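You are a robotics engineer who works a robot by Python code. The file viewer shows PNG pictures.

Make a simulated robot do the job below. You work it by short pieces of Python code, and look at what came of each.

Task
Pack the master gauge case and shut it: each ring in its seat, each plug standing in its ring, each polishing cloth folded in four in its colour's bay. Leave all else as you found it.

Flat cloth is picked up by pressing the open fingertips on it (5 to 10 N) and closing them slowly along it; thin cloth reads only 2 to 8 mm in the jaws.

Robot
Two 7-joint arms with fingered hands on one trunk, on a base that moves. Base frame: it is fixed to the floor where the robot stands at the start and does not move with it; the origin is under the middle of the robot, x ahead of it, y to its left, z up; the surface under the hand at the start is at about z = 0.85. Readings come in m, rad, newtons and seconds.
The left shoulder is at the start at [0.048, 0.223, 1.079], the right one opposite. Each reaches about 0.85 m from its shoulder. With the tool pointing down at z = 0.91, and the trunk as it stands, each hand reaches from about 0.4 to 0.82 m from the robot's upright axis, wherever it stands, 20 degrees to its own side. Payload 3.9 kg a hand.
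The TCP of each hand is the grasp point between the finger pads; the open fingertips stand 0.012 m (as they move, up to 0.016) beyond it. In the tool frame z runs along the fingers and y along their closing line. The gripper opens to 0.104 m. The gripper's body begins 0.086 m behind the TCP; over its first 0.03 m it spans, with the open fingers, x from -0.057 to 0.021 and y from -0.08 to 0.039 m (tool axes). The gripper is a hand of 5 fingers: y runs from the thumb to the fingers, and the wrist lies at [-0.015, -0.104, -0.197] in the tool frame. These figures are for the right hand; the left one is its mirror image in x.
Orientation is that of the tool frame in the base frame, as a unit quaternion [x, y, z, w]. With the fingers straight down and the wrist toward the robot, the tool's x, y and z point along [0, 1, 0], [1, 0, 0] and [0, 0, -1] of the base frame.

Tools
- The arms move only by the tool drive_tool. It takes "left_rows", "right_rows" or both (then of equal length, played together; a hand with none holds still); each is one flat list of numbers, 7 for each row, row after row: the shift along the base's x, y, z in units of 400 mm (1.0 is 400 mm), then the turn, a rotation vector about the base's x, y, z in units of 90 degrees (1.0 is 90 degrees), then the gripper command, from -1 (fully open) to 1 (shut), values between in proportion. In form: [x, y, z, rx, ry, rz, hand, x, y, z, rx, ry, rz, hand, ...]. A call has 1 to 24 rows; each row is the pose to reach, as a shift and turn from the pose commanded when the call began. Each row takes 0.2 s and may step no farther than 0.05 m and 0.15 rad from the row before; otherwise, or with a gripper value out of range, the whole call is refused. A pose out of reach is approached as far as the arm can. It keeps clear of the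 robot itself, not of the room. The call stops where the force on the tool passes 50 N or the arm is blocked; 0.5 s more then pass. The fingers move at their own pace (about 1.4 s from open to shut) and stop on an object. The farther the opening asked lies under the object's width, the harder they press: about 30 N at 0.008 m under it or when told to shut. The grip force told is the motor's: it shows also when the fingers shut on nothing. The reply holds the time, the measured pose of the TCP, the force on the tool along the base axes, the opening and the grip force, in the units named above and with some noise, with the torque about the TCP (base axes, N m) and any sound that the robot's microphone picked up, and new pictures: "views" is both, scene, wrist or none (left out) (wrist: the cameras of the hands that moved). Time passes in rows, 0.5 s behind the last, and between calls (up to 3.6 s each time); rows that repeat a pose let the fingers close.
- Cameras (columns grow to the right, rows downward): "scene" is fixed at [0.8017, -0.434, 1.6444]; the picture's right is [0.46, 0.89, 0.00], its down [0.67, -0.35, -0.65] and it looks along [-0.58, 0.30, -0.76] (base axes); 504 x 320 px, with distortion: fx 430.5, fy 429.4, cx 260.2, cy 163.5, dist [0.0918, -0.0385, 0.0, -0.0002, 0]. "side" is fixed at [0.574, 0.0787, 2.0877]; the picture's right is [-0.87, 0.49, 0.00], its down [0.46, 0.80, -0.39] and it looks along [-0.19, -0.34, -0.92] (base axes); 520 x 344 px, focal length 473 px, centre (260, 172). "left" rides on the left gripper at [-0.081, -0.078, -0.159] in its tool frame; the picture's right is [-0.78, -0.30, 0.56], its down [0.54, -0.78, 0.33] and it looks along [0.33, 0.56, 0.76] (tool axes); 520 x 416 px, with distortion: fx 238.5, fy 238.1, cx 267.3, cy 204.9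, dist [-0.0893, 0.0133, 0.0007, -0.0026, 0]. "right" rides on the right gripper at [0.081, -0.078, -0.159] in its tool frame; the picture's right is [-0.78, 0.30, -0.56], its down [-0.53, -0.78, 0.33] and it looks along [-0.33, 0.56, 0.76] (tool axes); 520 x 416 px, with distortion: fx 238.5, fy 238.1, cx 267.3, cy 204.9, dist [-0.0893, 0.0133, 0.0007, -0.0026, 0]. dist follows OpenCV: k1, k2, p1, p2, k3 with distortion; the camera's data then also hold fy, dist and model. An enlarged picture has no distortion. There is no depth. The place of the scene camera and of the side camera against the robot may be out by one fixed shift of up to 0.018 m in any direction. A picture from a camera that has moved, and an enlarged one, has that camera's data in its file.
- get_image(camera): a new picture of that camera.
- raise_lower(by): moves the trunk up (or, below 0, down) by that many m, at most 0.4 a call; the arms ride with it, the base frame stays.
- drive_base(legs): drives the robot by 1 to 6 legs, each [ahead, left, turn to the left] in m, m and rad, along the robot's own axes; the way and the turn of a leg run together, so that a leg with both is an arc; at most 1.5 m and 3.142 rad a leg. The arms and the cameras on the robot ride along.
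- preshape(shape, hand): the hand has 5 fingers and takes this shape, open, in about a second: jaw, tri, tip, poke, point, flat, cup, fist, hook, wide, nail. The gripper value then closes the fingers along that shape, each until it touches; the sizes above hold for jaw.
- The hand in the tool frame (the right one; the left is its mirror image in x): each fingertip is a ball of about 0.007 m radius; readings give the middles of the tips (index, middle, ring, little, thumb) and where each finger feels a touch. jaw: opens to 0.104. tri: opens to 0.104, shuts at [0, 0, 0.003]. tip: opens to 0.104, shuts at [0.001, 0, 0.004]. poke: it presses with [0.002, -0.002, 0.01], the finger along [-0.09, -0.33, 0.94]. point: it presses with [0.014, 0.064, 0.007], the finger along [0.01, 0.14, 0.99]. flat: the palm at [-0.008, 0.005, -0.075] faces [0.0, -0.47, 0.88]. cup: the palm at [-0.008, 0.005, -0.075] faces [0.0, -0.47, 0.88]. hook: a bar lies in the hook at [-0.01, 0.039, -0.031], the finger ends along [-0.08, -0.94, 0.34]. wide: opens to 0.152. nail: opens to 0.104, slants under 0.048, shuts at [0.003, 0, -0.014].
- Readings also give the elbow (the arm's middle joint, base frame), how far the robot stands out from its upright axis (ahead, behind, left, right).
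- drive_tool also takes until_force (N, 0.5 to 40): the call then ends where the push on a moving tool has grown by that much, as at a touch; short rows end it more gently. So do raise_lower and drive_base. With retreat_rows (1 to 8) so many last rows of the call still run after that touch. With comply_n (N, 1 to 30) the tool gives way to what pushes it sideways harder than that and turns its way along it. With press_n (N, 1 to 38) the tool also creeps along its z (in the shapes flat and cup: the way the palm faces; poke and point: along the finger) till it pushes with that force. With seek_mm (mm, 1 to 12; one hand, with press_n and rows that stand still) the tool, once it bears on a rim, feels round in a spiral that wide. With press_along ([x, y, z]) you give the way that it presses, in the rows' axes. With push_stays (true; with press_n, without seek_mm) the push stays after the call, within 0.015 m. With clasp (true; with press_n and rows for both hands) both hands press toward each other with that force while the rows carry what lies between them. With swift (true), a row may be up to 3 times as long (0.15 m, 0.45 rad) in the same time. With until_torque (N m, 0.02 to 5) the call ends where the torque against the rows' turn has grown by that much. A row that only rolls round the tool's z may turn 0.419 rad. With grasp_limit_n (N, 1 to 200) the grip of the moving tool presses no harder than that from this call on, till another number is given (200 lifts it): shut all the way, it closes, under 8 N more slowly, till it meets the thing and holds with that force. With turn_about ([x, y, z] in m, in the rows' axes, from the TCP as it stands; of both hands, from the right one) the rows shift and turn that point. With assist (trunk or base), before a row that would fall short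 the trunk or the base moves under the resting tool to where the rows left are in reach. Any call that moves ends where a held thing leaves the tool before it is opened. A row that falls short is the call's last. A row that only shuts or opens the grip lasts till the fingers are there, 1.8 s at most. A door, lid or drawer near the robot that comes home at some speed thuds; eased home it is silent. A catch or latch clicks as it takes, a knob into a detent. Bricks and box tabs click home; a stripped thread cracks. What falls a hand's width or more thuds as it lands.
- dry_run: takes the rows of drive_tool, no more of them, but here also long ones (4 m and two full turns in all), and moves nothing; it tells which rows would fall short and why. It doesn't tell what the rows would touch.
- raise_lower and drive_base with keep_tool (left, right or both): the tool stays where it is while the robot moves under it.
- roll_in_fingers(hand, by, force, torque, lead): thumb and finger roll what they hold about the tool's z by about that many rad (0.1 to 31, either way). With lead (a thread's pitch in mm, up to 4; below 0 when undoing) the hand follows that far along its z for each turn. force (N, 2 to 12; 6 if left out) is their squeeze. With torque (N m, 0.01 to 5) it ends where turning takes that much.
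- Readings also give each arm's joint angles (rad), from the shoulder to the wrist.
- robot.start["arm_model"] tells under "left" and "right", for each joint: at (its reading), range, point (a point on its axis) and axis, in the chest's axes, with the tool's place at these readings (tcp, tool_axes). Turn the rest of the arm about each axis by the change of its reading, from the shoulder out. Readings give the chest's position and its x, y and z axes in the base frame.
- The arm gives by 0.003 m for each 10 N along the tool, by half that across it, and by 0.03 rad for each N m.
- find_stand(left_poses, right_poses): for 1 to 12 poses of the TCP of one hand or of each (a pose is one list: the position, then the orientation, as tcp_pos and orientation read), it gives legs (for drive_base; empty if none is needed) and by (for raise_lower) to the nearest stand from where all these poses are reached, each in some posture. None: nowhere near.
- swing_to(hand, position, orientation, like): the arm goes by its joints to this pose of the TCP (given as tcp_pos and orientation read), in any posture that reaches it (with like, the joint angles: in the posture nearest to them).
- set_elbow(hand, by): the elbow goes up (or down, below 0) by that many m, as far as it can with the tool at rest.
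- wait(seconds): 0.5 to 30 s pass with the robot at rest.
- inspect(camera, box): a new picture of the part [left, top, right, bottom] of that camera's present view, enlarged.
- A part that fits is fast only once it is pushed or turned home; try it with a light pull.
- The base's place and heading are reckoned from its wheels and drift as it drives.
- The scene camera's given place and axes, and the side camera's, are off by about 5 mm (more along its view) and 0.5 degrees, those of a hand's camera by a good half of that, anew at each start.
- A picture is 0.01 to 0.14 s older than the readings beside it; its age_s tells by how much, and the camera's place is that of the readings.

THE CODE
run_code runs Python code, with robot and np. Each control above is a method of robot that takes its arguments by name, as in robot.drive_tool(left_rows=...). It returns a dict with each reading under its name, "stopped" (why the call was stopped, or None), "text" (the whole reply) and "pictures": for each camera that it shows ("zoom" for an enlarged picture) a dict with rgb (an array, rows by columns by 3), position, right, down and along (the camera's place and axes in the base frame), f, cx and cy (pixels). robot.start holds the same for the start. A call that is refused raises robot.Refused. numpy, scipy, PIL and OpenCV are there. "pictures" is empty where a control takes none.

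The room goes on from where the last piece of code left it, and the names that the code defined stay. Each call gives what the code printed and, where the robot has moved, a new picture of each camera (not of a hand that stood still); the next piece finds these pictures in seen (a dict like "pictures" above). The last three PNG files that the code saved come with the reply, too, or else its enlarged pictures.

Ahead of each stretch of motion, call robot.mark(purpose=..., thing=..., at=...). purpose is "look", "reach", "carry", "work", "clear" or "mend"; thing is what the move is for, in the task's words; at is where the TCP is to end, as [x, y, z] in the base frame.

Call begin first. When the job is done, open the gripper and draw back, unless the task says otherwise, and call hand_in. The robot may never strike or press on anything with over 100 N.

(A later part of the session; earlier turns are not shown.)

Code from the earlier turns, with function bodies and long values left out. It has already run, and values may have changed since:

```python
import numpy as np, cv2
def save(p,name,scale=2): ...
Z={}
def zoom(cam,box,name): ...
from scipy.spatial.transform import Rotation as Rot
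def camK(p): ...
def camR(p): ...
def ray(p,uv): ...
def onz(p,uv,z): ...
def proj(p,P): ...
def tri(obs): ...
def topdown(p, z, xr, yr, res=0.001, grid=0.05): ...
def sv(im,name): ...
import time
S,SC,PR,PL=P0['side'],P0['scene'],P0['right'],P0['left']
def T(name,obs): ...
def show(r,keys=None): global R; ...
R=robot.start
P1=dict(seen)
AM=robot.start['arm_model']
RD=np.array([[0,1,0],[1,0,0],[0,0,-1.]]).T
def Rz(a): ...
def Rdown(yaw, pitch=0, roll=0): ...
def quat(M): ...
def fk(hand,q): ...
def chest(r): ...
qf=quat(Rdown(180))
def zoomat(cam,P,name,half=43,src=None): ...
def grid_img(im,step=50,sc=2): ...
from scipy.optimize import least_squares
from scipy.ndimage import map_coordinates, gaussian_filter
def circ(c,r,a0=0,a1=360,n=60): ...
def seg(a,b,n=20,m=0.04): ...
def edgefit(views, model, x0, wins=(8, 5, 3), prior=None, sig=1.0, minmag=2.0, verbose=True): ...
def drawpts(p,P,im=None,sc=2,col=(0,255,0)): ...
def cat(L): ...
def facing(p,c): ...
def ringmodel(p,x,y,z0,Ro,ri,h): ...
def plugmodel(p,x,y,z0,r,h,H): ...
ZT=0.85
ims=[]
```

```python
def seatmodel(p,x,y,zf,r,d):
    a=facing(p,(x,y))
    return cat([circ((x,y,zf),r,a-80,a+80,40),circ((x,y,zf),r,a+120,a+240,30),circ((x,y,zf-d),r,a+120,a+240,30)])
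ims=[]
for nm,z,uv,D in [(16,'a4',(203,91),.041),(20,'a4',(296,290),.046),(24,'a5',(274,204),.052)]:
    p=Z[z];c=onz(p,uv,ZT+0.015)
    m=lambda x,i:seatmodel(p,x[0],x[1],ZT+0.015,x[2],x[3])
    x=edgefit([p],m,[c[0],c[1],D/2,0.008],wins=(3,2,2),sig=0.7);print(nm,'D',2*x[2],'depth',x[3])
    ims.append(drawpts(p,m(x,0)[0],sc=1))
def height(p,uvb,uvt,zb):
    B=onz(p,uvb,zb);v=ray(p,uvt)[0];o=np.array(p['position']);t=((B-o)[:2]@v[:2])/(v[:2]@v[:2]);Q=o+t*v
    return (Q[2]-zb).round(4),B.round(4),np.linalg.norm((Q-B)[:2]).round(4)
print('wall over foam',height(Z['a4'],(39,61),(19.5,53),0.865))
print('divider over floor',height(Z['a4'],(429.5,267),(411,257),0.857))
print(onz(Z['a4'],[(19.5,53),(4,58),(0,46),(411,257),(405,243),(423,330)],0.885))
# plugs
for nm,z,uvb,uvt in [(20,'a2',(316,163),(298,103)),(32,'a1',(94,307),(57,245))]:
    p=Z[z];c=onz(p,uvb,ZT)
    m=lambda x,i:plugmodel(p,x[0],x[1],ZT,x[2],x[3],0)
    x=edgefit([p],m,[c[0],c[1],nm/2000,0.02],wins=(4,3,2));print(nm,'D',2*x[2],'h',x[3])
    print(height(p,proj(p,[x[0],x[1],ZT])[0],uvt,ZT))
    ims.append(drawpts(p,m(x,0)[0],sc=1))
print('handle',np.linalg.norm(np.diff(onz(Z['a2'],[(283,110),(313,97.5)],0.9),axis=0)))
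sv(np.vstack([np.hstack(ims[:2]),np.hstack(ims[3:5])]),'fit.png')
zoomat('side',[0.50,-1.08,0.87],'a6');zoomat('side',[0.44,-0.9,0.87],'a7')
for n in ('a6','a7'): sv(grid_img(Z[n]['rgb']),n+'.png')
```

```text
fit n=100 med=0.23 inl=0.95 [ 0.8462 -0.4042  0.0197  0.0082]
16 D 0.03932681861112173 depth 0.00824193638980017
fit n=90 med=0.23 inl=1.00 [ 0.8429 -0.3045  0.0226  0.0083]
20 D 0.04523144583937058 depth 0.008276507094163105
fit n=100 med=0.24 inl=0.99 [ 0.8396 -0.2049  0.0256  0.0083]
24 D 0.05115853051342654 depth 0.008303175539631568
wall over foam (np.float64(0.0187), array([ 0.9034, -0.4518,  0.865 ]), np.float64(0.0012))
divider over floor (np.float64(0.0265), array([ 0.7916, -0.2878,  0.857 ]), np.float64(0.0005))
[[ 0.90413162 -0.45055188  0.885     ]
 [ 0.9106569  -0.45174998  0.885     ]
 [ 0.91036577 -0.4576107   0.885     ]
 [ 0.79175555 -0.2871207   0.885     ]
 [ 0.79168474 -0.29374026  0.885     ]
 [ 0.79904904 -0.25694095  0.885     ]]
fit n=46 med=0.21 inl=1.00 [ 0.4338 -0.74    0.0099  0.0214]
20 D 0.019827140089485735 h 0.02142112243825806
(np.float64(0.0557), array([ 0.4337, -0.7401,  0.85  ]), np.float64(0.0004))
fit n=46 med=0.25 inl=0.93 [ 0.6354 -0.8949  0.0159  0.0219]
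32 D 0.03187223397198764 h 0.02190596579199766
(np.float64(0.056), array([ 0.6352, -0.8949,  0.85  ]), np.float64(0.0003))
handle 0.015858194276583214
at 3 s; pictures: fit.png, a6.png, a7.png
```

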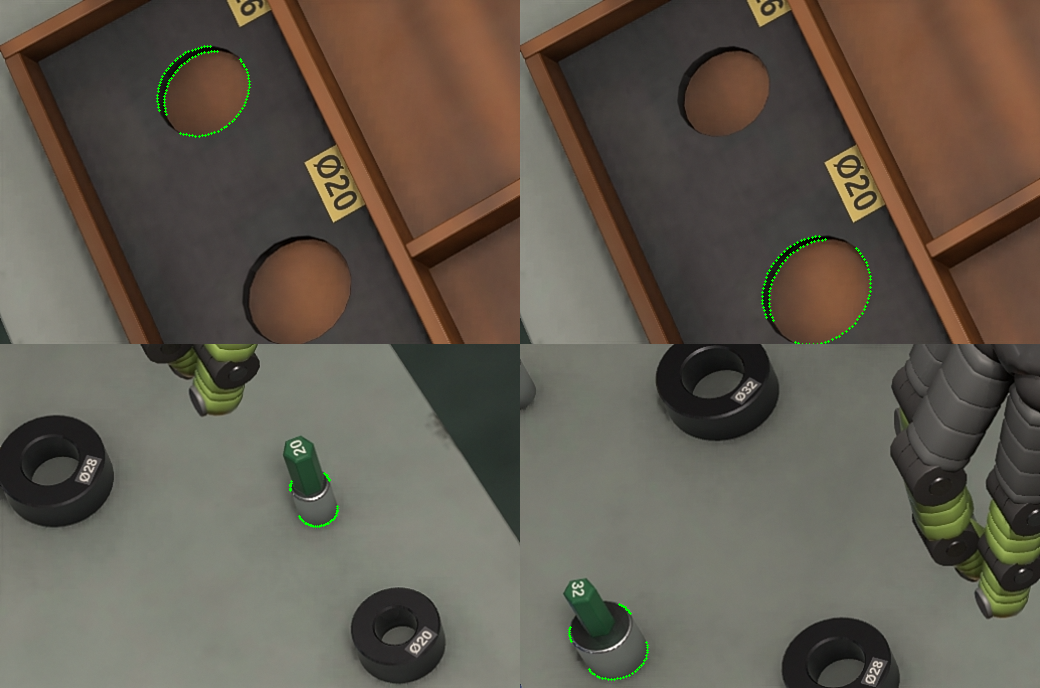

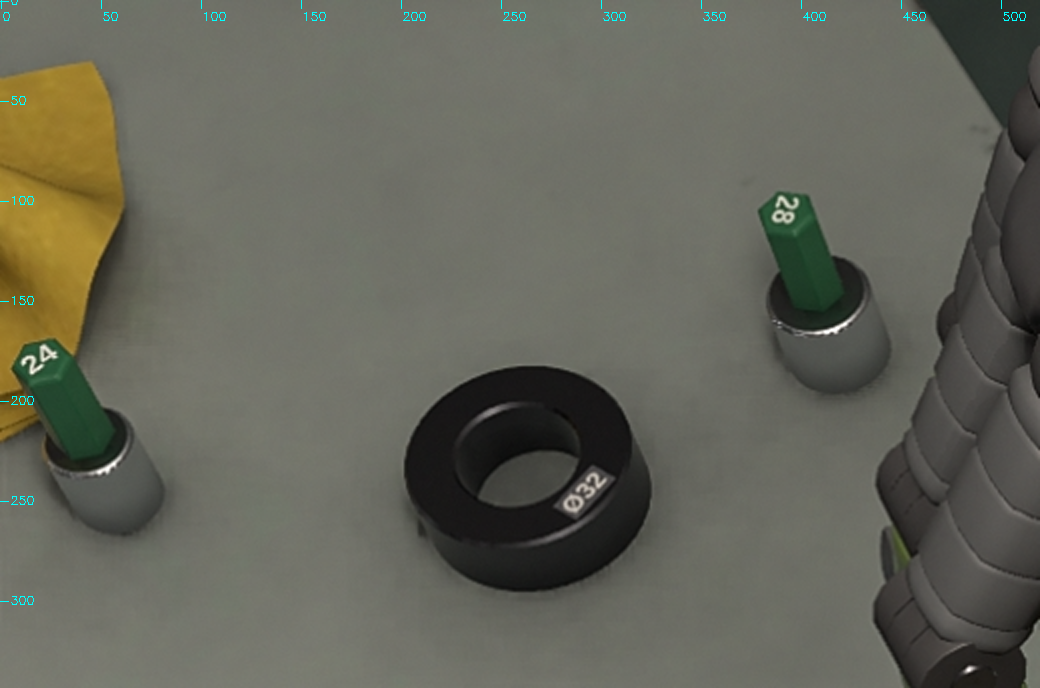

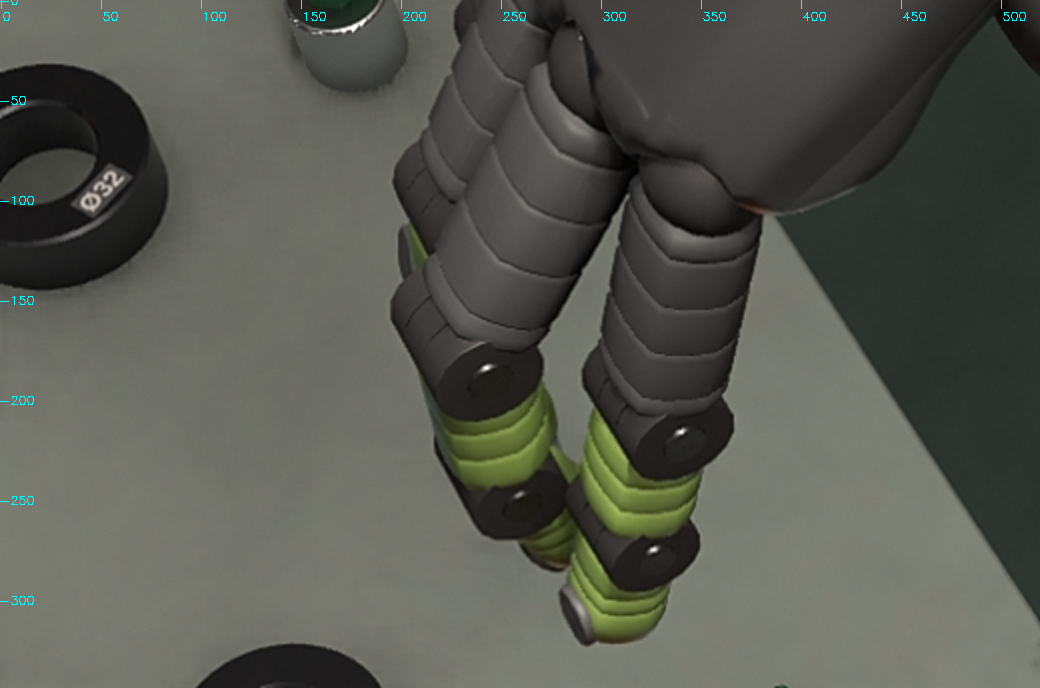

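```python
CAL=[]  # (cam, pic)
def addz(cam,box):
    z=robot.inspect(camera=cam,box=box)['pictures']['zoom'];CAL.append((cam,z));return z
for b in ([30,190,170,283],[100,190,240,283],[60,251,200,344],[150,251,290,344],[120,110,260,203]): addz('side',b)
for b in ([100,200,290,320],[310,120,504,243],[330,210,504,320]): addz('scene',b)
for b in ([270,60,470,220],[380,50,520,162],[270,190,420,310]): addz('left',b)
for b in ([0,55,150,175],[110,130,260,250]): addz('right',b)
def mosaic(ims,nc,w=520,h=344):
    ims=[cv2.copyMakeBorder(np.asarray(i).astype(np.uint8)[:h,:w],0,max(0,h-i.shape[0]),0,max(0,w-i.shape[1]),0) for i in ims]
    while len(ims)%nc: ims.append(np.zeros_like(ims[0]))
    return np.vstack([np.hstack(ims[i:i+nc]) for i in range(0,len(ims),nc)])
sv(mosaic([z['rgb'] for c,z in CAL[:8]],3),'m1.png');sv(mosaic([z['rgb'] for c,z in CAL[8:]],3,h=417),'m2.png')
```

```text
at 3 s; pictures: m1.png, m2.png
```

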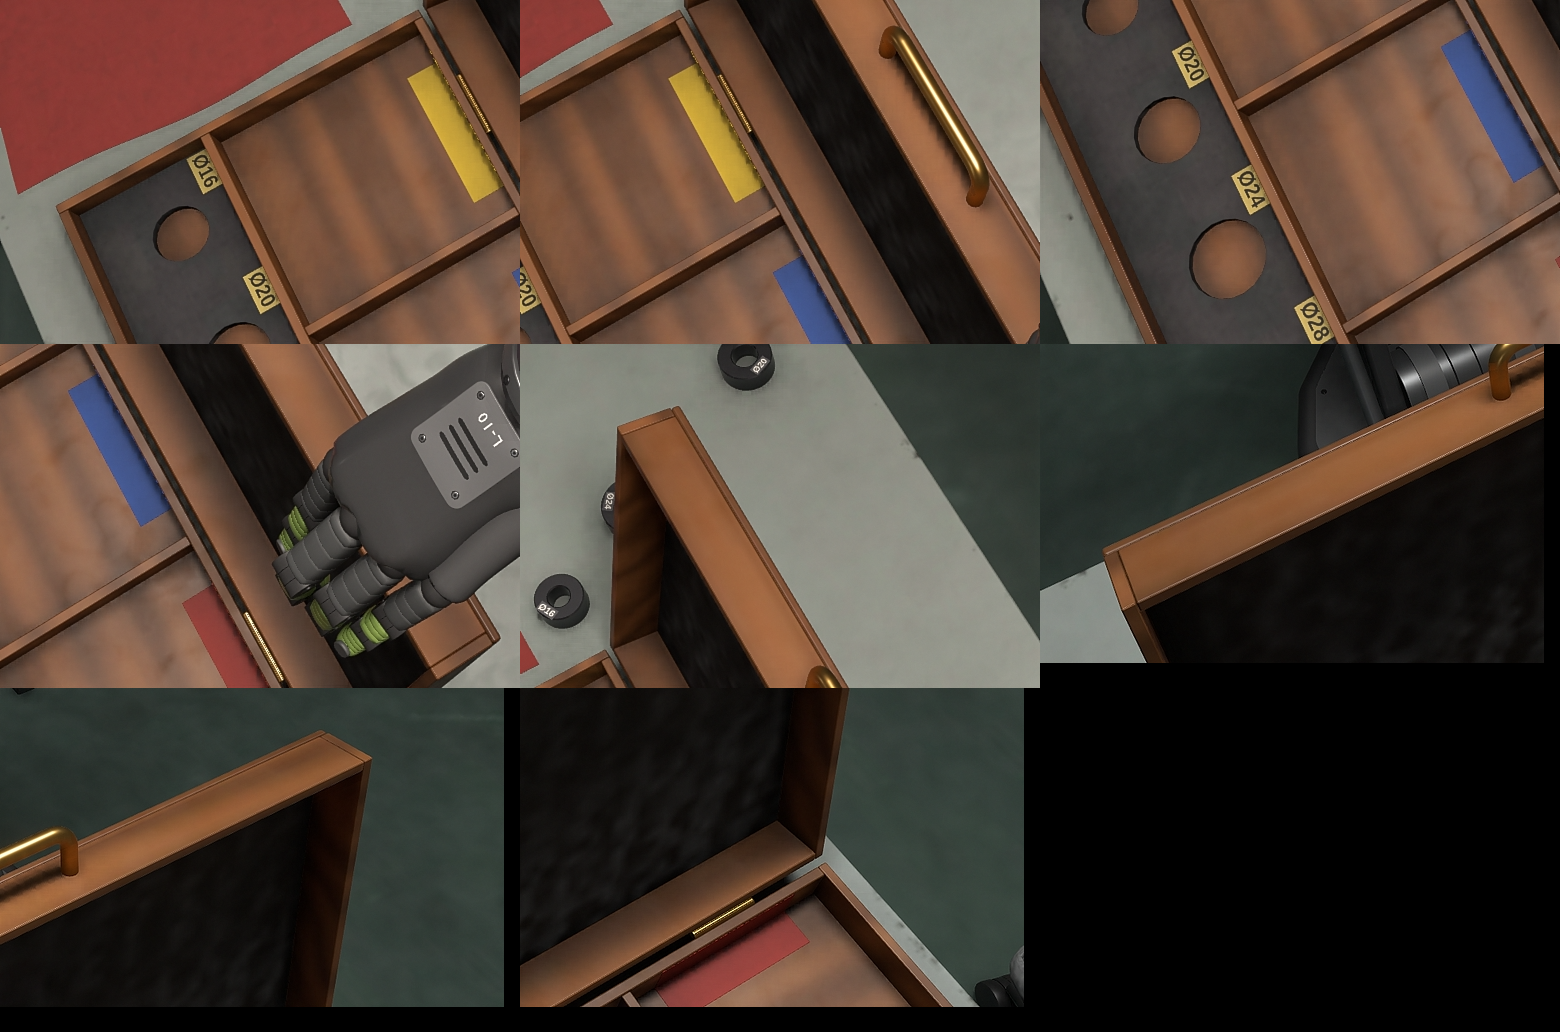

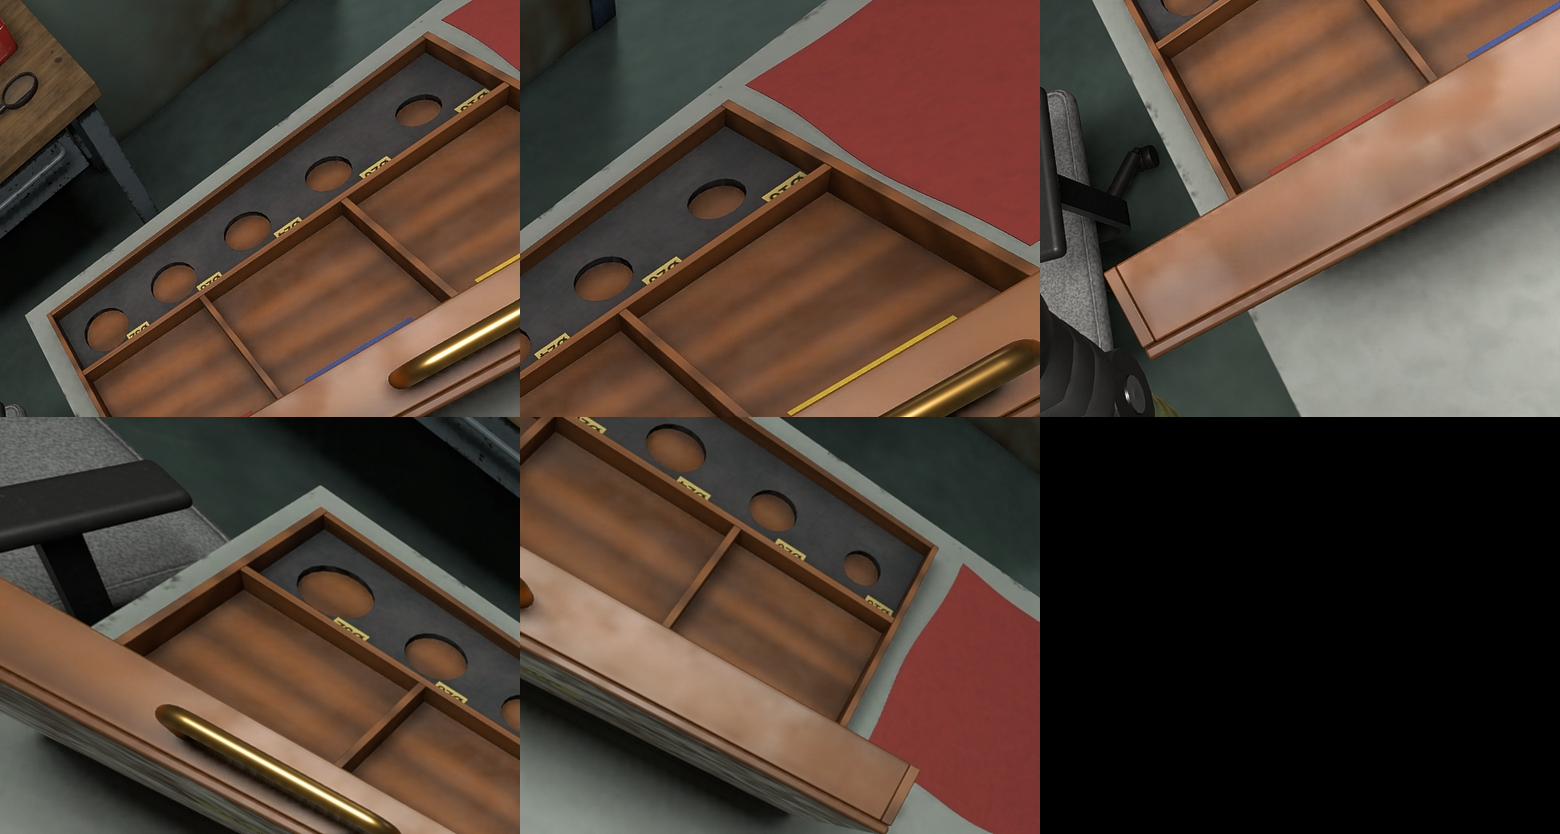

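```python
CORR={k:np.zeros(6) for k in ('side','scene','left','right')}   # shift (cam axes), turn (cam axes)
def corr(p,d):
    Rc=camR(p);q=dict(p);q['position']=np.array(p['position'])+d[:3]@Rc
    Rn=Rot.from_rotvec(d[3:]).as_matrix().T@Rc
    q['right'],q['down'],q['along']=Rn
    q['cx']=p['cx']-0.5;q['cy']=p['cy']-0.5
    return q
GN=['X','Y','psi','zt','uf','ub','vh','ud','vb','hw','hf','sp','al','hl','hu','hz','t','tf','tn','tl','tpsi']
G0=dict(X=.838,Y=-.21,psi=.033,zt=.85,uf=.063,ub=-.22,vh=.255,ud=-.047,vb=.0835,hw=.0335,hf=.015,sp=.1,al=1.83,hl=.04,hu=-.223,hz=.035,t=.006,tf=.112,tn=-.50,tl=.285,tpsi=-.008)
SD=[.0395,.0453,.0513,.0565,.0615]
def cw(g,P):
    P=np.array(P,float).reshape(-1,3);c,s=np.cos(g['psi']),np.sin(g['psi'])
    return np.c_[g['X']+c*P[:,0]-s*P[:,1],g['Y']+s*P[:,0]+c*P[:,1],g['zt']+P[:,2]]
def lidp(g,P,al=None):
    # P given as for the shut lid (case axes)
    P=np.array(P,float).reshape(-1,3);a=g['al'] if al is None else al
    du=P[:,0]-g['hu'];dz=P[:,2]-g['hz']
    return np.c_[g['hu']+du*np.cos(a)-dz*np.sin(a),P[:,1],g['hz']+du*np.sin(a)+dz*np.cos(a)]
def tabp(g,P):
    P=np.array(P,float).reshape(-1,3);c,s=np.cos(g['tpsi']),np.sin(g['tpsi'])
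    return np.c_[c*P[:,0]-s*P[:,1],s*P[:,0]+c*P[:,1],P[:,2]]
def keypts(g):
    uf,ub,vh,hw,hl=g['uf'],g['ub'],g['vh'],g['hw'],g['hl']
    K=dict(A=(uf,-vh,hw),B=(uf,vh,hw),C=(ub,-vh,hw),D=(ub,vh,hw),
      LFR=lidp(g,(uf,-vh,hw)),LBR=lidp(g,(uf,-vh,hw+hl)),LFL=lidp(g,(uf,vh,hw)),LBL=lidp(g,(uf,vh,hw+hl)),L0R=lidp(g,(ub,-vh,hw)),L0L=lidp(g,(ub,vh,hw)),TFL=tabp(g,(g['tf'],g['tl'],0)),TNL=tabp(g,(g['tn'],g['tl'],0)))
    for i in range(5):K['S%d'%i]=(0,(i-2)*g['sp'],g['hf'])
    return {k:cw(g,v)[0] for k,v in K.items()}
CAL+= [('left',PL),('right',PR),('left',P1['left']),('right',P1['right'])]
OB=[('A',0,57,208),('A',8,427,32),('A',9,204,100),('A',12,417,131),('B',8,47,315),('B',11,322,90),('C',0,420,10),('C',1,162,10),('C',4,87,306),('D',7,305,175),
('LFR',4,98,85),('LFR',5,82,267),('LFR',12,399,353),('LBR',4,158,62),('LBR',5,63,205),('LBR',12,365,413),('LFL',6,372,72),('LFL',10,64,275),('LFL',3,436,336),('LBL',6,322,43),('LBL',10,110,358),('LBL',3,500,295),('L0R',4,92,301),('L0L',7,302,167),
('S0',0,181,234),('S0',8,418,110),('S0',9,197,199),('S0',12,341,151),('S1',2,127,130),('S1',8,328,174),('S1',9,83,279),('S1',12,252,94),('S2',2,188,259),('S2',8,247,231),('S2',12,156,32),('S3',8,173,284),('S3',11,436,239),('S4',8,106,330),('S4',11,335,175),('TFL',8,25,315),('TFL',11,320,68),
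('TNL',13,358,407),('TNL',15,380,379),('A',13,437,5),('A',14,256,138.5),('B',13,256,147),('LFR',14,278,201.5),('LBR',14,270.5,224.5),('S4',14,95,50),('S4',13,287,155),('S0',13,435,40),('S0',14,229,144)]
cams=['side','scene','left','right']
def unpack(x):
    g=dict(zip(GN,x[:len(GN)]));c={k:x[len(GN)+6*i:len(GN)+6*i+6] for i,k in enumerate(cams)};return g,c
x0=np.r_[[G0[k] for k in GN],np.zeros(24)]
pri=np.r_[[.05,.05,.1,.03,.02,.02,.02,.02,.02,.002,.002,.001,.2,.02,.005,.003,.001,.05,.05,.05,.01],[.012]*3,[.007]*3,[.012]*3,[.007]*3,[.0025]*3,[.004]*3,[.0025]*3,[.004]*3]
def res(x):
    g,c=unpack(x);K=keypts(g);o=[]
    for k,i,u,v in OB:
        cam,p=CAL[i];o.append((proj(corr(p,c[cam]),K[k])[0]-(u,v))/1.5)
    return np.r_[np.concatenate(o),(x-x0)/pri]
sol=least_squares(res,x0,x_scale=pri,loss='soft_l1');g,c=unpack(sol.x);xb=sol.x
print({k:round(v,4) for k,v in g.items()});print({k:v.round(4) for k,v in c.items()});print((res(sol.x)[:2*len(OB)].reshape(-1,2)*1.5).round(1).tolist())
```

```text
{'X': np.float64(0.8318), 'Y': np.float64(-0.2127), 'psi': np.float64(0.0255), 'zt': np.float64(0.8501), 'uf': np.float64(0.0632), 'ub': np.float64(-0.2188), 'vh': np.float64(0.2551), 'ud': np.float64(-0.047), 'vb': np.float64(0.0835), 'hw': np.float64(0.0342), 'hf': np.float64(0.0149), 'sp': np.float64(0.1), 'al': np.float64(1.8278), 'hl': np.float64(0.0393), 'hu': np.float64(-0.222), 'hz': np.float64(0.0335), 't': np.float64(0.006), 'tf': np.float64(0.1146), 'tn': np.float64(-0.4987), 'tl': np.float64(0.292), 'tpsi': np.float64(0.0008)}
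{'side': array([ 0.0019, -0.0096,  0.0034, -0.0006,  0.0021,  0.0056]), 'scene': array([-0.0025, -0.0056, -0.0062, -0.001 , -0.0059, -0.0039]), 'left': array([ 0.0006,  0.001 ,  0.0024, -0.0031, -0.    ,  0.0042]), 'right': array([ 0.0013, -0.0006, -0.0011,  0.    ,  0.002 , -0.0016])}
[[-0.4, -0.9], [-0.2, -0.2], [3.2, 0.2], [-0.3, -0.4], [-0.4, 0.0], [-0.6, 0.3], [0.0, 0.3], [-0.9, 0.3], [0.1, 0.2], [0.2, -0.0], [-0.1, -1.2], [0.8, -0.8], [-0.1, -0.5], [0.0, 0.4], [-0.6, 1.4], [0.1, 3.1], [-0.0, -0.9], [1.0, -1.2], [0.5, -0.5], [0.2, -0.2], [-0.5, 0.6], [-0.5, 0.5], [0.3, 1.0], [-0.8, 0.8], [0.3, -0.7], [0.3, 0.3], [-0.4, 0.0], [0.1, 0.4], [0.6, 0.1], [0.0, -0.2], [-0.1, 0.0], [0.6, -0.0], [-0.0, 0.4], [-0.4, 0.1], [-0.3, -0.9], [-0.1, -1.1], [-0.1, 0.8], [-0.1, 0.1], [0.8, -0.2], [0.2, 0.2], [0.2, 0.0], [0.2, 0.5], [-0.9, -0.4], [-1.8, 0.7], [-0.8, -0.6], [0.5, 2.5], [3.6, -3.9], [-1.2, -0.5], [-0.3, -0.5], [-1.3, 0.6], [-0.3, 1.0], [0.5, -0.2]]
at 3 s; pictures: none, as the robot has not moved
```

```python
def case_edges(g,lid=True,table=True,dens=0.008):
    uf,ub,vh,hw,hl,t,ud,vb=[g[k] for k in ('uf','ub','vh','hw','hl','t','ud','vb')];L=[]
    def s(a,b,n=None):
        L.append(seg(a,b,n))
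    for u in (uf,uf-t,ub,ub+t,ud+t/2,ud-t/2): s((u,-vh+t,hw),(u,vh-t,hw),60)
    for v in (-vh,-vh+t,vh,vh-t): s((ub+t,v,hw),(uf-t,v,hw),34)
    for v in (-vb-t/2,-vb+t/2,vb-t/2,vb+t/2): s((ub+t,v,hw),(ud-t,v,hw),20)
    for i in range(5): L.append(circ((0,(i-2)*g['sp'],g['hf']),g.get('sd%d'%i,SD[i])/2,n=36))
    if lid:
        for w in (hw,hw+hl):
            s(*lidp(g,[(uf,-vh,w),(uf,vh,w)]),60)
            for v in (-vh,vh): s(*lidp(g,[(ub,v,w),(uf,v,w)]),30)
        for v in (-vh,vh): s(*lidp(g,[(uf,v,hw),(uf,v,hw+hl)]),8)
    if table:
        tf,tn,tl=g['tf'],g['tn'],g['tl'];tr=g.get('tr',-1.15)
        s(*tabp(g,[(tf,tl,0),(tf,tr,0)]),120);s(*tabp(g,[(tn,tl,0),(tn,tr,0)]),120);s(*tabp(g,[(tn,tl,0),(tf,tl,0)]),40)
    P,Tn=cat(L);Pw=cw(g,P);return Pw,cw(g,P+Tn)-Pw
def tocase(g,P):
    P=np.array(P,float).reshape(-1,3);c,s=np.cos(g['psi']),np.sin(g['psi']);dx=P[:,0]-g['X'];dy=P[:,1]-g['Y']
    return np.c_[c*dx+s*dy,-s*dx+c*dy,P[:,2]-g['zt']]
def unlid(g,P):
    a=-g['al'];return lidp(g,P,a)
def hitbox(A,B,lo,hi):
    D=B-A;D=np.where(abs(D)<1e-9,1e-9,D);t1=(np.array(lo)-A)/D;t2=(np.array(hi)-A)/D
    tn=np.minimum(t1,t2).max(1);tx=np.maximum(t1,t2).min(1);return (tx>tn)&(tx>0)&(tn<1)
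def visible(g,p,Pw):
    uf,ub,vh,hw,hl,t,ud,vb=[g[k] for k in ('uf','ub','vh','hw','hl','t','ud','vb')]
    A=tocase(g,Pw);B=np.tile(tocase(g,p['position']),(len(A),1));e=0.0004;h=np.zeros(len(A),bool)
    for lo,hi in [((uf-t,-vh,0),(uf,vh,hw)),((ub,-vh,0),(ub+t,vh,hw)),((ud-t/2,-vh,0),(ud+t/2,vh,hw)),((ub,-vh,0),(uf,-vh+t,hw)),((ub,vh-t,0),(uf,vh,hw))]:
        h|=hitbox(A,B,np.array(lo)+e,np.array(hi)-e)
    h|=hitbox(unlid(g,A),unlid(g,B),np.array((ub,-vh,hw))+e,np.array((uf,vh,hw+hl))-e)
    return ~h
views=[(cam,p) for cam,p in CAL]+[('side',Z[n]) for n in ('a4','a5','a2','a6')]+[('right',Z['r4'])]
g,c=unpack(xb)
VIS=[]
for cam,p in views:
    q=corr(p,c[cam]);P,_=case_edges(g);uv=proj(q,P);H,W=p['rgb'].shape[:2]
    VIS.append(visible(g,q,P)&(uv[:,0]>4)&(uv[:,0]<W-4)&(uv[:,1]>4)&(uv[:,1]<H-4))
_c={}
def mdl(x,i):
    k=x.tobytes()
    if _c.get('k')!=k:_c['k']=k;_c['v']=case_edges(unpack(x)[0])
    P,Tn=_c['v'];return P[VIS[i]],Tn[VIS[i]]
vf=[(lambda x,cam=cam,p=p:corr(p,unpack(x)[1][cam])) for cam,p in views]
t0=time.time()
xe=edgefit(vf,mdl,xb,wins=(2.5,2,1.5),prior=pri/8,sig=0.7,verbose=True);print(time.time()-t0)
g,c=unpack(xe);print({k:round(float(v),4) for k,v in g.items()});print({k:v.round(4) for k,v in c.items()})
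sv(mosaic([drawpts(vf[i](xe),mdl(xe,i)[0],sc=1) for i in (0,2,4,7,8,11,13,14,16)],3,h=417),'m1.png')
```

```text
fit n=6845 med=0.25 inl=0.93 [ 8.298e-01 -2.109e-01  2.600e-02  8.497e-01  6.370e-02 -2.179e-01
  2.561e-01 -4.620e-02  8.420e-02  3.540e-02  1.710e-02  9.970e-02
  1.830e+00  3.990e-02 -2.214e-01  3.510e-02  6.300e-03  1.160e-01
 -5.009e-01  2.931e-01 -7.000e-04  1.800e-03 -8.500e-03  3.000e-04
 -1.000e-04  4.800e-03  5.400e-03 -3.000e-03 -7.500e-03 -5.800e-03
 -1.000e-03 -3.700e-03 -4.000e-03 -9.000e-04  5.200e-03  2.400e-03
 -1.400e-03  1.400e-03  2.800e-03  1.300e-03 -6.000e-04 -1.100e-03
 -2.000e-04 -1.200e-03 -1.700e-03]
15.974133014678955
{'X': 0.8298, 'Y': -0.2109, 'psi': 0.026, 'zt': 0.8497, 'uf': 0.0637, 'ub': -0.2179, 'vh': 0.2561, 'ud': -0.0462, 'vb': 0.0842, 'hw': 0.0354, 'hf': 0.0171, 'sp': 0.0997, 'al': 1.83, 'hl': 0.0399, 'hu': -0.2214, 'hz': 0.0351, 't': 0.0063, 'tf': 0.116, 'tn': -0.5009, 'tl': 0.2931, 'tpsi': -0.0007}
{'side': array([ 0.0018, -0.0085,  0.0003, -0.0001,  0.0048,  0.0054]), 'scene': array([-0.003 , -0.0075, -0.0058, -0.001 , -0.0037, -0.004 ]), 'left': array([-0.0009,  0.0052,  0.0024, -0.0014,  0.0014,  0.0028]), 'right': array([ 0.0013, -0.0006, -0.0011, -0.0002, -0.0012, -0.0017])}
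at 3 s; pictures: m1.png
```

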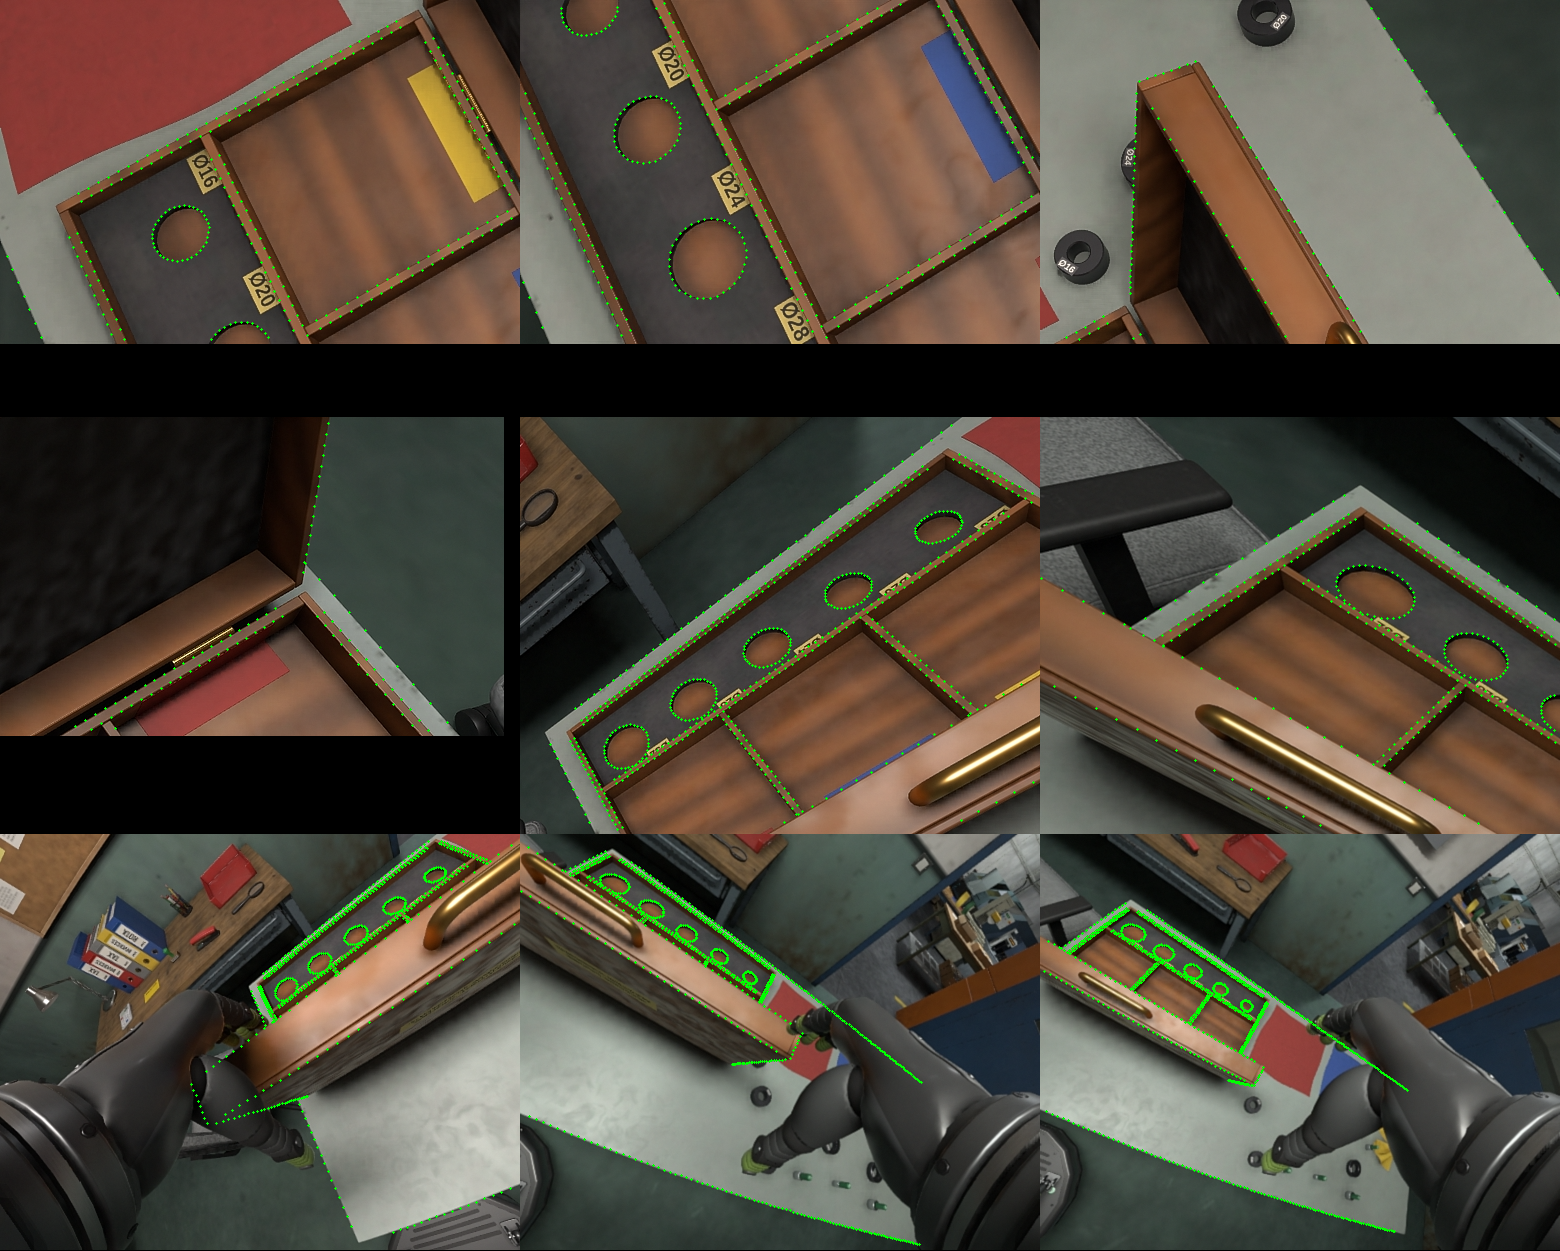

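```python
GW={k:float(v) for k,v in g.items()};CORR={k:v.copy() for k,v in c.items()};ZT=GW['zt']
def cs(p): return corr(p,CORR['side'])
RING={};PLUG={}
OD={16:.0379,20:.0439,24:.0495,28:.0547,32:.0596}
def fit_ring(ps,n,c0,z0=None,wins=(6,4,2),verbose=True,freez=False):
    z0=ZT if z0 is None else z0
    m=lambda x,i:ringmodel(ps[i],x[0],x[1],x[2] if freez else z0,OD[n]/2,n/2000+.00025,.018)
    return edgefit(ps,m,list(c0[:2])+([z0] if freez else []),wins=wins,verbose=verbose)
def fit_plug(ps,n,c0,z0=None,wins=(6,4,2),verbose=True):
    z0=ZT if z0 is None else z0
    m=lambda x,i:plugmodel(ps[i],x[0],x[1],z0,n/2000,.022,0)
    return edgefit(ps,m,list(c0[:2]),wins=wins,verbose=verbose)
for nm,z,uv in [(16,'a3',(236,203)),(20,'a2',(395,281)),(28,'a2',(49,116)),(32,'a6',(258,226))]:
    p=cs(Z[z]);RING[nm]=fit_ring([p],nm,onz(p,uv,ZT+.018))
for nm,z,uv in [(20,'a2',(316,163)),(32,'a1',(94,307)),(28,'a6',(416,174)),(24,'a6',(57,247)),(16,'s1',(414,187))]:
    p=cs(Z[z]);PLUG[nm]=fit_plug([p],nm,onz(p,uv,ZT),wins=(3,2))
p=corr(PR,CORR['right']);RING[24]=fit_ring([p],24,onz(p,(241,261),ZT+.012),wins=(3,2))
print(fit_ring([p],32,RING[32],wins=(2,2)),fit_plug([p],16,PLUG[16],wins=(2,2)))
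print(RING,PLUG)
SEAT={n:cw(GW,(0,(i-2)*GW['sp'],GW['hf']))[0] for i,n in enumerate((16,20,24,28,32))};print(SEAT)

def ik(hand,pos,M,q0,c,C,elbow_z=None,w0=0.02):
    lo,hi=np.array(AM[hand]['range']).T;q0=np.clip(q0,lo+1e-3,hi-1e-3)
    def f(q):
        p,Rm,pts,_=fk(hand,q)
        return np.r_[(c+C@p-pos)*10,Rot.from_matrix(C@Rm@M.T).as_rotvec()*2,(q-q0)*w0,([] if elbow_z is None else [((c+C@pts[3])[2]-elbow_z)*0.5])]
    s=least_squares(f,q0,bounds=(lo,hi));e=f(s.x);pts=c+fk(hand,s.x)[2]@C.T
    return s.x,np.linalg.norm(e[:3])/10,np.linalg.norm(e[3:6])/2,pts
def pose(h,r=None):
    r=R if r is None else r
    return np.array(r[h+'_tcp_pos']),Rot.from_quat(r[h+'_orientation']).as_matrix()
def gval(w): return float(np.clip(1-w/0.052,-1,1))
GR={'left':-1.0,'right':-1.0}
from scipy.spatial.transform import Slerp
from scipy.interpolate import PchipInterpolator
def plan(h,wps,step=0.04,astep=0.12,n=None,ease=True):
    # wps: list of (pos, M or None, g or None); returns absolute rows
    p0,M0=pose(h);Ps=[p0];Ms=[M0];Gs=[GR[h]]
    for w in wps:
        Ps.append(np.array(w[0],float) if w[0] is not None else Ps[-1]);Ms.append(w[1] if len(w)>1 and w[1] is not None else Ms[-1]);Gs.append(w[2] if len(w)>2 and w[2] is not None else Gs[-1])
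    Ps=np.array(Ps);Rs=Rot.from_matrix(np.array(Ms))
    d=np.maximum(np.linalg.norm(np.diff(Ps,axis=0),axis=1)/step,(Rs[1:]*Rs[:-1].inv()).magnitude()/astep).clip(1e-3)
    s=np.r_[0,np.cumsum(d)];fp=PchipInterpolator(s,Ps,axis=0) if len(Ps)>2 else (lambda t:Ps[0]+(Ps[1]-Ps[0])*(np.array(t)/s[-1])[:,None]);fr=Slerp(s,Rs)
    N=n or max(1,int(np.ceil(s[-1]*(1.15 if ease else 1))))
    while True:
        u=np.arange(1,N+1)/N
        if ease and N>3: u=0.7*u+0.3*(0.5-0.5*np.cos(np.pi*u))
        t=np.clip(u*s[-1],0,s[-1]);P=fp(t);Q=fr(t);G=np.interp(t,s,Gs)
        dp=np.linalg.norm(np.diff(np.vstack([p0,P]),axis=0),axis=1).max();Qa=Rot.concatenate([Rs[0],Q]);da=(Qa[1:]*Qa[:-1].inv()).magnitude().max()
        if n or (dp<0.048 and da<0.145):break
        N+=1
    return P,Q,G
def torows(p0,M0,P,Q,G):
    rv=(Q*Rot.from_matrix(M0).inv()).as_rotvec().reshape(-1,3)
    return np.c_[(P-p0)/0.4,rv/(np.pi/2),G].round(6).ravel().tolist()
def st(hs=('left','right')):
    for h in hs:
        p,M=pose(h);print(h,'tcp',p.round(4),'yaw %.1f'%np.degrees(np.arctan2(M[1,1],M[0,1])),'z',M[:,2].round(3),'F',R[h+'_contact_force'],'w',R[h+'_gripper_width'],'grip',R[h+'_grip_force'],'elbow',R[h+'_elbow'],'q',R[h+'_joint angles'])
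    ex=[l for l in R['text'].split('\n') if not any(l.startswith(k) for k in ('time','left_tcp','right_tcp','left_ori','right_ori','left_cont','right_cont','left_torq','right_torq','left_grip','right_grip','left_shape','right_shape','left_fingert','right_fingert','left_joint','right_joint','left_elb','right_elb','trunk tr','stands','chest axes'))]
    print(' | '.join(ex))
def go(left=None,right=None,step=0.04,astep=0.12,dry=False,hold=0,ease=True,quiet=False,**kw):
    W={h:w for h,w in (('left',left),('right',right)) if w is not None}
    PL_={h:plan(h,w,step,astep,ease=ease) for h,w in W.items()};N=max(len(v[0]) for v in PL_.values())
    PL_={h:plan(h,w,step,astep,n=N,ease=ease) for h,w in W.items()}
    if hold: PL_={h:(np.vstack([P]+[P[-1:]]*hold),Rot.concatenate([Q]+[Q[-1]]*hold),np.r_[G,[G[-1]]*hold]) for h,(P,Q,G) in PL_.items()};N+=hold
    base={h:pose(h) for h in W}
    if dry:
        k=np.unique(np.linspace(0,N-1,min(N,24)).round().astype(int))
        print(N,'rows;',robot.dry_run(**{h+'_rows':torows(*base[h],PL_[h][0][k],PL_[h][1][k],PL_[h][2][k]) for h in W})['text']);return
    nch=int(np.ceil(N/24));cuts=np.linspace(0,N,nch+1).round().astype(int)
    for a,b in zip(cuts[:-1],cuts[1:]):
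        r=show(robot.drive_tool(**{h+'_rows':torows(*base[h],PL_[h][0][a:b],PL_[h][1][a:b],PL_[h][2][a:b]) for h in W},**kw))
        for h in W: base[h]=(PL_[h][0][b-1],PL_[h][1][b-1].as_matrix());GR[h]=float(PL_[h][2][b-1])
        if r['stopped']:break
    if not quiet: st(tuple(W))
    return r
def rel(left=None,right=None,quiet=False,**kw):
    # rows: list of (dx,dy,dz[,g[,rotvec]]) from the commanded pose
    A={}
    for h,w in (('left',left),('right',right)):
        if w is None: continue
        o=[]
        for x in w:
            if len(x)>3 and x[3] is not None: GR[h]=float(x[3])
            o+=[x[0]/.4,x[1]/.4,x[2]/.4]+(list(np.array(x[4])/(np.pi/2)) if len(x)>4 else [0,0,0])+[GR[h]]
        A[h+'_rows']=[float(v) for v in o]
    r=show(robot.drive_tool(**A,**kw))
    if not quiet: st(tuple(h[:-5] for h in A))
    return r
c_,C_=chest(R);c2=c_+[0,-0.84,0]
for h,n,yaw in (('left',20,0),('left',20,-20),('right',32,0),('right',32,20)):
    q,e,a,pts=ik(h,np.r_[RING[n],0.868],Rdown(yaw),R[h+'_joint angles'],c2,C_);print(h,yaw,q.round(2),round(e,4),round(a,3),pts[3].round(3))
```

```text
fit n=108 med=0.01 inl=1.00 [ 0.6318 -0.5364]
fit n=108 med=0.21 inl=1.00 [ 0.4181 -0.6537]
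fit n=98 med=0.01 inl=1.00 [ 0.5264 -0.8257]
fit n=108 med=0.02 inl=1.00 [ 0.5105 -1.0244]
fit n=46 med=0.20 inl=1.00 [ 0.42   -0.7449]
fit n=46 med=0.28 inl=1.00 [ 0.6208 -0.901 ]
fit n=46 med=0.21 inl=1.00 [ 0.4209 -1.0294]
fit n=45 med=0.38 inl=0.87 [ 0.607  -1.0805]
fit n=46 med=0.11 inl=0.93 [ 0.4367 -0.8732]
fit n=102 med=0.18 inl=1.00 [ 0.551  -0.5797]
fit n=108 med=0.37 inl=0.71 [ 0.5105 -1.0268]
fit n=46 med=0.18 inl=1.00 [ 0.4366 -0.8758]
[ 0.51046379 -1.0267922 ] [ 0.43660326 -0.87577349]
{16: array([ 0.63179304, -0.53644307]), 20: array([ 0.4181431, -0.6536816]), 28: array([ 0.52640563, -0.82565268]), 32: array([ 0.51048203, -1.02436497]), 24: array([ 0.55096854, -0.57968505])} {20: array([ 0.41996472, -0.74488093]), 32: array([ 0.62080517, -0.90097275]), 28: array([ 0.42092366, -1.0294    ]), 24: array([ 0.60704616, -1.08053713]), 16: array([ 0.43670393, -0.87320741])}
{16: array([ 0.83495395, -0.41021207,  0.86682209]), 20: array([ 0.83236243, -0.31054102,  0.86682209]), 24: array([ 0.82977091, -0.21086997,  0.86682209]), 28: array([ 0.8271794 , -0.11119892,  0.86682209]), 32: array([ 0.82458788, -0.01152786,  0.86682209])}
left 0 [ 0.74  0.88 -1.27  2.04  0.35 -1.22  1.25] 0.0 0.0 [ 0.166 -0.377  1.105]
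left -20 [ 0.77  0.96 -1.28  2.01  0.52 -0.94  0.87] 0.0 0.0 [ 0.156 -0.359  1.124]
right 0 [ 0.77  0.7  -1.11  1.71  0.45 -1.16  1.  ] 0.0 0.0 [ 0.2   -1.261  1.083]
right 20 [ 0.78  0.76 -1.08  1.67  0.69 -0.94  0.55] 0.0 0.0 [ 0.193 -1.276  1.093]
at 3 s; pictures: none, as the robot has not moved
```

```python
robot.mark(purpose='reach',thing='rings 20 and 32',at=[0.44,-1.28,1.40])
r=show(robot.drive_base(legs=[[0.0,-0.84,0.0]]));st()
```

```text
left tcp [ 0.5022 -0.8773  1.3168] yaw 0.6 z [ 0.004 -0.001 -1.   ] F [-0.1, 1.4, -0.4] w 0.1034 grip 0.1 elbow [0.3285, -0.6376, 1.3227] q [1.705, 0.021, -0.885, 1.358, 0.852, -2.011, 0.984]
right tcp [ 0.4389 -1.2889  1.4014] yaw 0.6 z [ 0.001 -0.001 -1.   ] F [-0.6, 0.4, -0.2] w 0.1038 grip 0.0 elbow [0.1862, -1.3406, 1.3378] q [1.888, 0.997, -0.784, 1.351, 1.258, -2.012, 0.209]
robot x, y, heading: [-0.0019, -0.8533, 0.009] | chest position: [-0.0292, -0.8559, 1.2637]
at 8 s; pictures: scene, right, left, side
```

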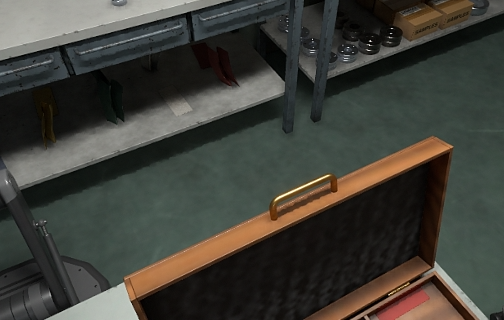

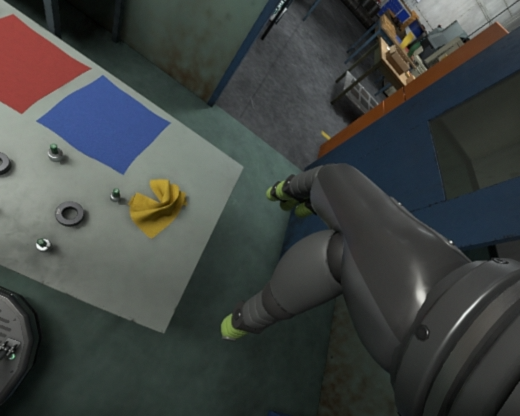

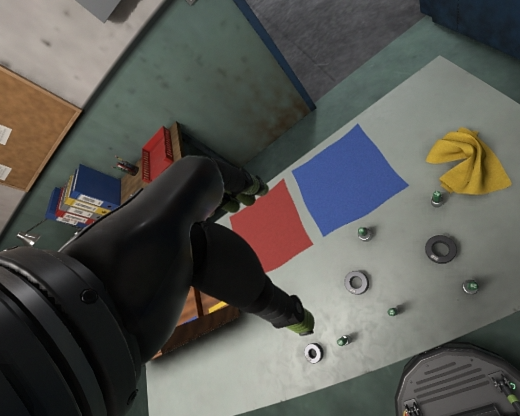

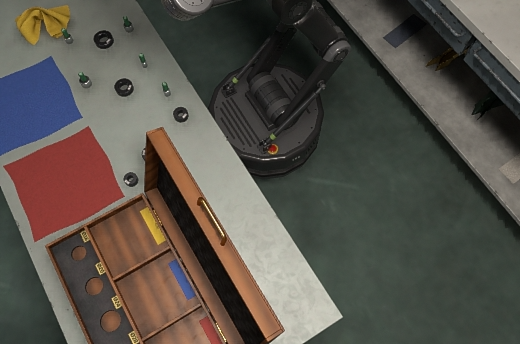

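```python
P2=dict(seen)
TO=np.zeros(3)  # odom -> world: p_w = Rz(th) p_o + t
def rz(t): return np.array([[np.cos(t),-np.sin(t),0],[np.sin(t),np.cos(t),0],[0,0,1]])
def o2w(p,T=None):
    T=TO if T is None else T; return np.array(p,float)@rz(T[2]).T+[T[0],T[1],0]
def w2o(p,T=None):
    T=TO if T is None else T; return (np.array(p,float)-[T[0],T[1],0])@rz(T[2])
def wcam(cam,p,T=None,C=None):
    T=TO if T is None else T
    q=corr(p,(CORR if C is None else C)[cam])
    if cam in('left','right'):
        q['position']=o2w(q['position'],T)
        for k in('right','down','along'):q[k]=rz(T[2])@q[k]
    return q
def Tpar(T0,x,c):  # small change about point c (world)
    Rm=rz(x[2]);t=Rm@(np.r_[T0[:2],0]-c)+c+[x[0],x[1],0];return np.array([t[0],t[1],T0[2]+x[2]])
pl,pr=wcam('left',P2['left']),wcam('right',P2['right'])
print(tocase(GW,onz(pr,[(244,167),(165,332)],ZT)),tocase(GW,onz(pl,[(440,56)],ZT)))
GW['tr']=-1.16
HANDMASK={}
def world_edges(p,rings=(),plugs=(),lid=True):
    P,Tn=case_edges(GW,lid=lid);v=visible(GW,p,P);L=[(P[v],Tn[v])]
    a=cw(GW,tabp(GW,[(GW['tn'],GW['tr'],0),(GW['tf'],GW['tr'],0)]))
    if GW.get('tr_ok'):L.append(seg(a[0],a[1],50))
    for n in rings: L.append(ringmodel(p,*RING[n],ZT,OD[n]/2,n/2000+.00025,.018))
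    for n in plugs: L.append(plugmodel(p,*PLUG[n],ZT,n/2000,.022,0))
    return cat(L)
def handmask(cam,p):
    # rough outline of the hand in the plain picture -> directions in camera axes
    poly=np.array([(520,250),(470,250),(400,190),(335,155),(262,175),(262,215),(290,230),(215,315),(220,345),(250,345),(340,305),(385,375),(395,416),(520,416)],float)
    if cam=='left': poly[:,0]=534-poly[:,0]
    return poly
BASEK={'f':238.5,'fy':238.1,'cx':267.3,'cy':204.9,'dist':np.array([-0.0893,0.0133,0.0007,-0.0026,0])}
def not_hand(cam,p,P):
    if cam not in('left','right'):return np.ones(len(P),bool)
    q=dict(p);q.update(BASEK);uv=proj(q,P);poly=handmask(cam,p).astype(np.float32)
    c=(P-p['position'])@camR(p).T
    return np.array([cv2.pointPolygonTest(poly,(float(u),float(v)),False)<0 for u,v in uv])&(c[:,2]>0.45*np.linalg.norm(c,axis=1))
def locate(views,rings=(),plugs=(),wins=(6,4,2,1.5),x0=(0,0,0),setT=True,lid=True,out='loc.png',dz=False):
    global TO
    T0=TO.copy();c=o2w(np.r_[R['robot x, y, heading'][:2],0]);E=[]
    for cam,p in views:
        q=wcam(cam,p,Tpar(T0,x0,c));P,Tn=world_edges(q,rings,plugs,lid);uv=proj(q,P);H,W=p['rgb'].shape[:2]
        k=not_hand(cam,q,P)&(uv[:,0]>4)&(uv[:,0]<W-4)&(uv[:,1]>4)&(uv[:,1]<H-4);E.append((P[k],Tn[k]))
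    vf=[(lambda x,cam=cam,p=p:wcam(cam,p,Tpar(T0,x,c))) for cam,p in views]
    x=edgefit(vf,lambda x,i:(E[i][0]+([0,0,x[3]] if dz else 0),E[i][1]),list(x0)+([0] if dz else []),wins=wins,sig=0.8)
    if out: sv(mosaic([drawpts(vf[i](x),E[i][0],sc=1) for i in range(len(views))],min(3,len(views)),h=417),out)
    if setT:TO=Tpar(T0,x,c);print('TO',TO.round(4),'robot in world',o2w(np.r_[R['robot x, y, heading'][:2],0])[:2].round(4),round(R['robot x, y, heading'][2]+TO[2],4))
    return x
locate([('left',P2['left'])],rings=(20,28,32),plugs=(16,20,24,28,32),setT=False)
locate([('right',P2['right'])],rings=(28,32),plugs=(24,28,32),setT=False)
locate([('left',P2['left']),('right',P2['right'])],rings=(20,28,32),plugs=(16,20,24,28,32))
pl,pr=wcam('left',P2['left']),wcam('right',P2['right'])
print(tocase(GW,onz(pr,[(244,167),(165,332)],ZT)),tocase(GW,onz(pl,[(440,56)],ZT)))
sv(np.hstack([topdown(pl,0,(-0.2,2.4),(-3.0,-0.2),0.004,0.2),topdown(pr,0,(-0.2,2.4),(-3.0,-0.2),0.004,0.2)]),'fl.png')
```

```text
[[ 0.10952034 -1.16136277  0.        ]
 [-0.50331811 -1.15967692  0.        ]] [[ 0.1056353  -1.15721288  0.        ]]
fit n=705 med=0.29 inl=0.90 [0.0038 0.0056 0.0014]
fit n=352 med=0.44 inl=0.75 [ 0.0035 -0.0015  0.0022]
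fit n=1062 med=0.33 inl=0.85 [0.0038 0.0051 0.0015]
TO [0.0026 0.0051 0.0015] robot in world [ 0.0019 -0.8482] 0.0105
[[ 0.11427544 -1.15496871  0.        ]
 [-0.49856483 -1.15418146  0.        ]] [[ 0.11038431 -1.15082452  0.        ]]
at 8 s; pictures: loc.png, fl.png
```

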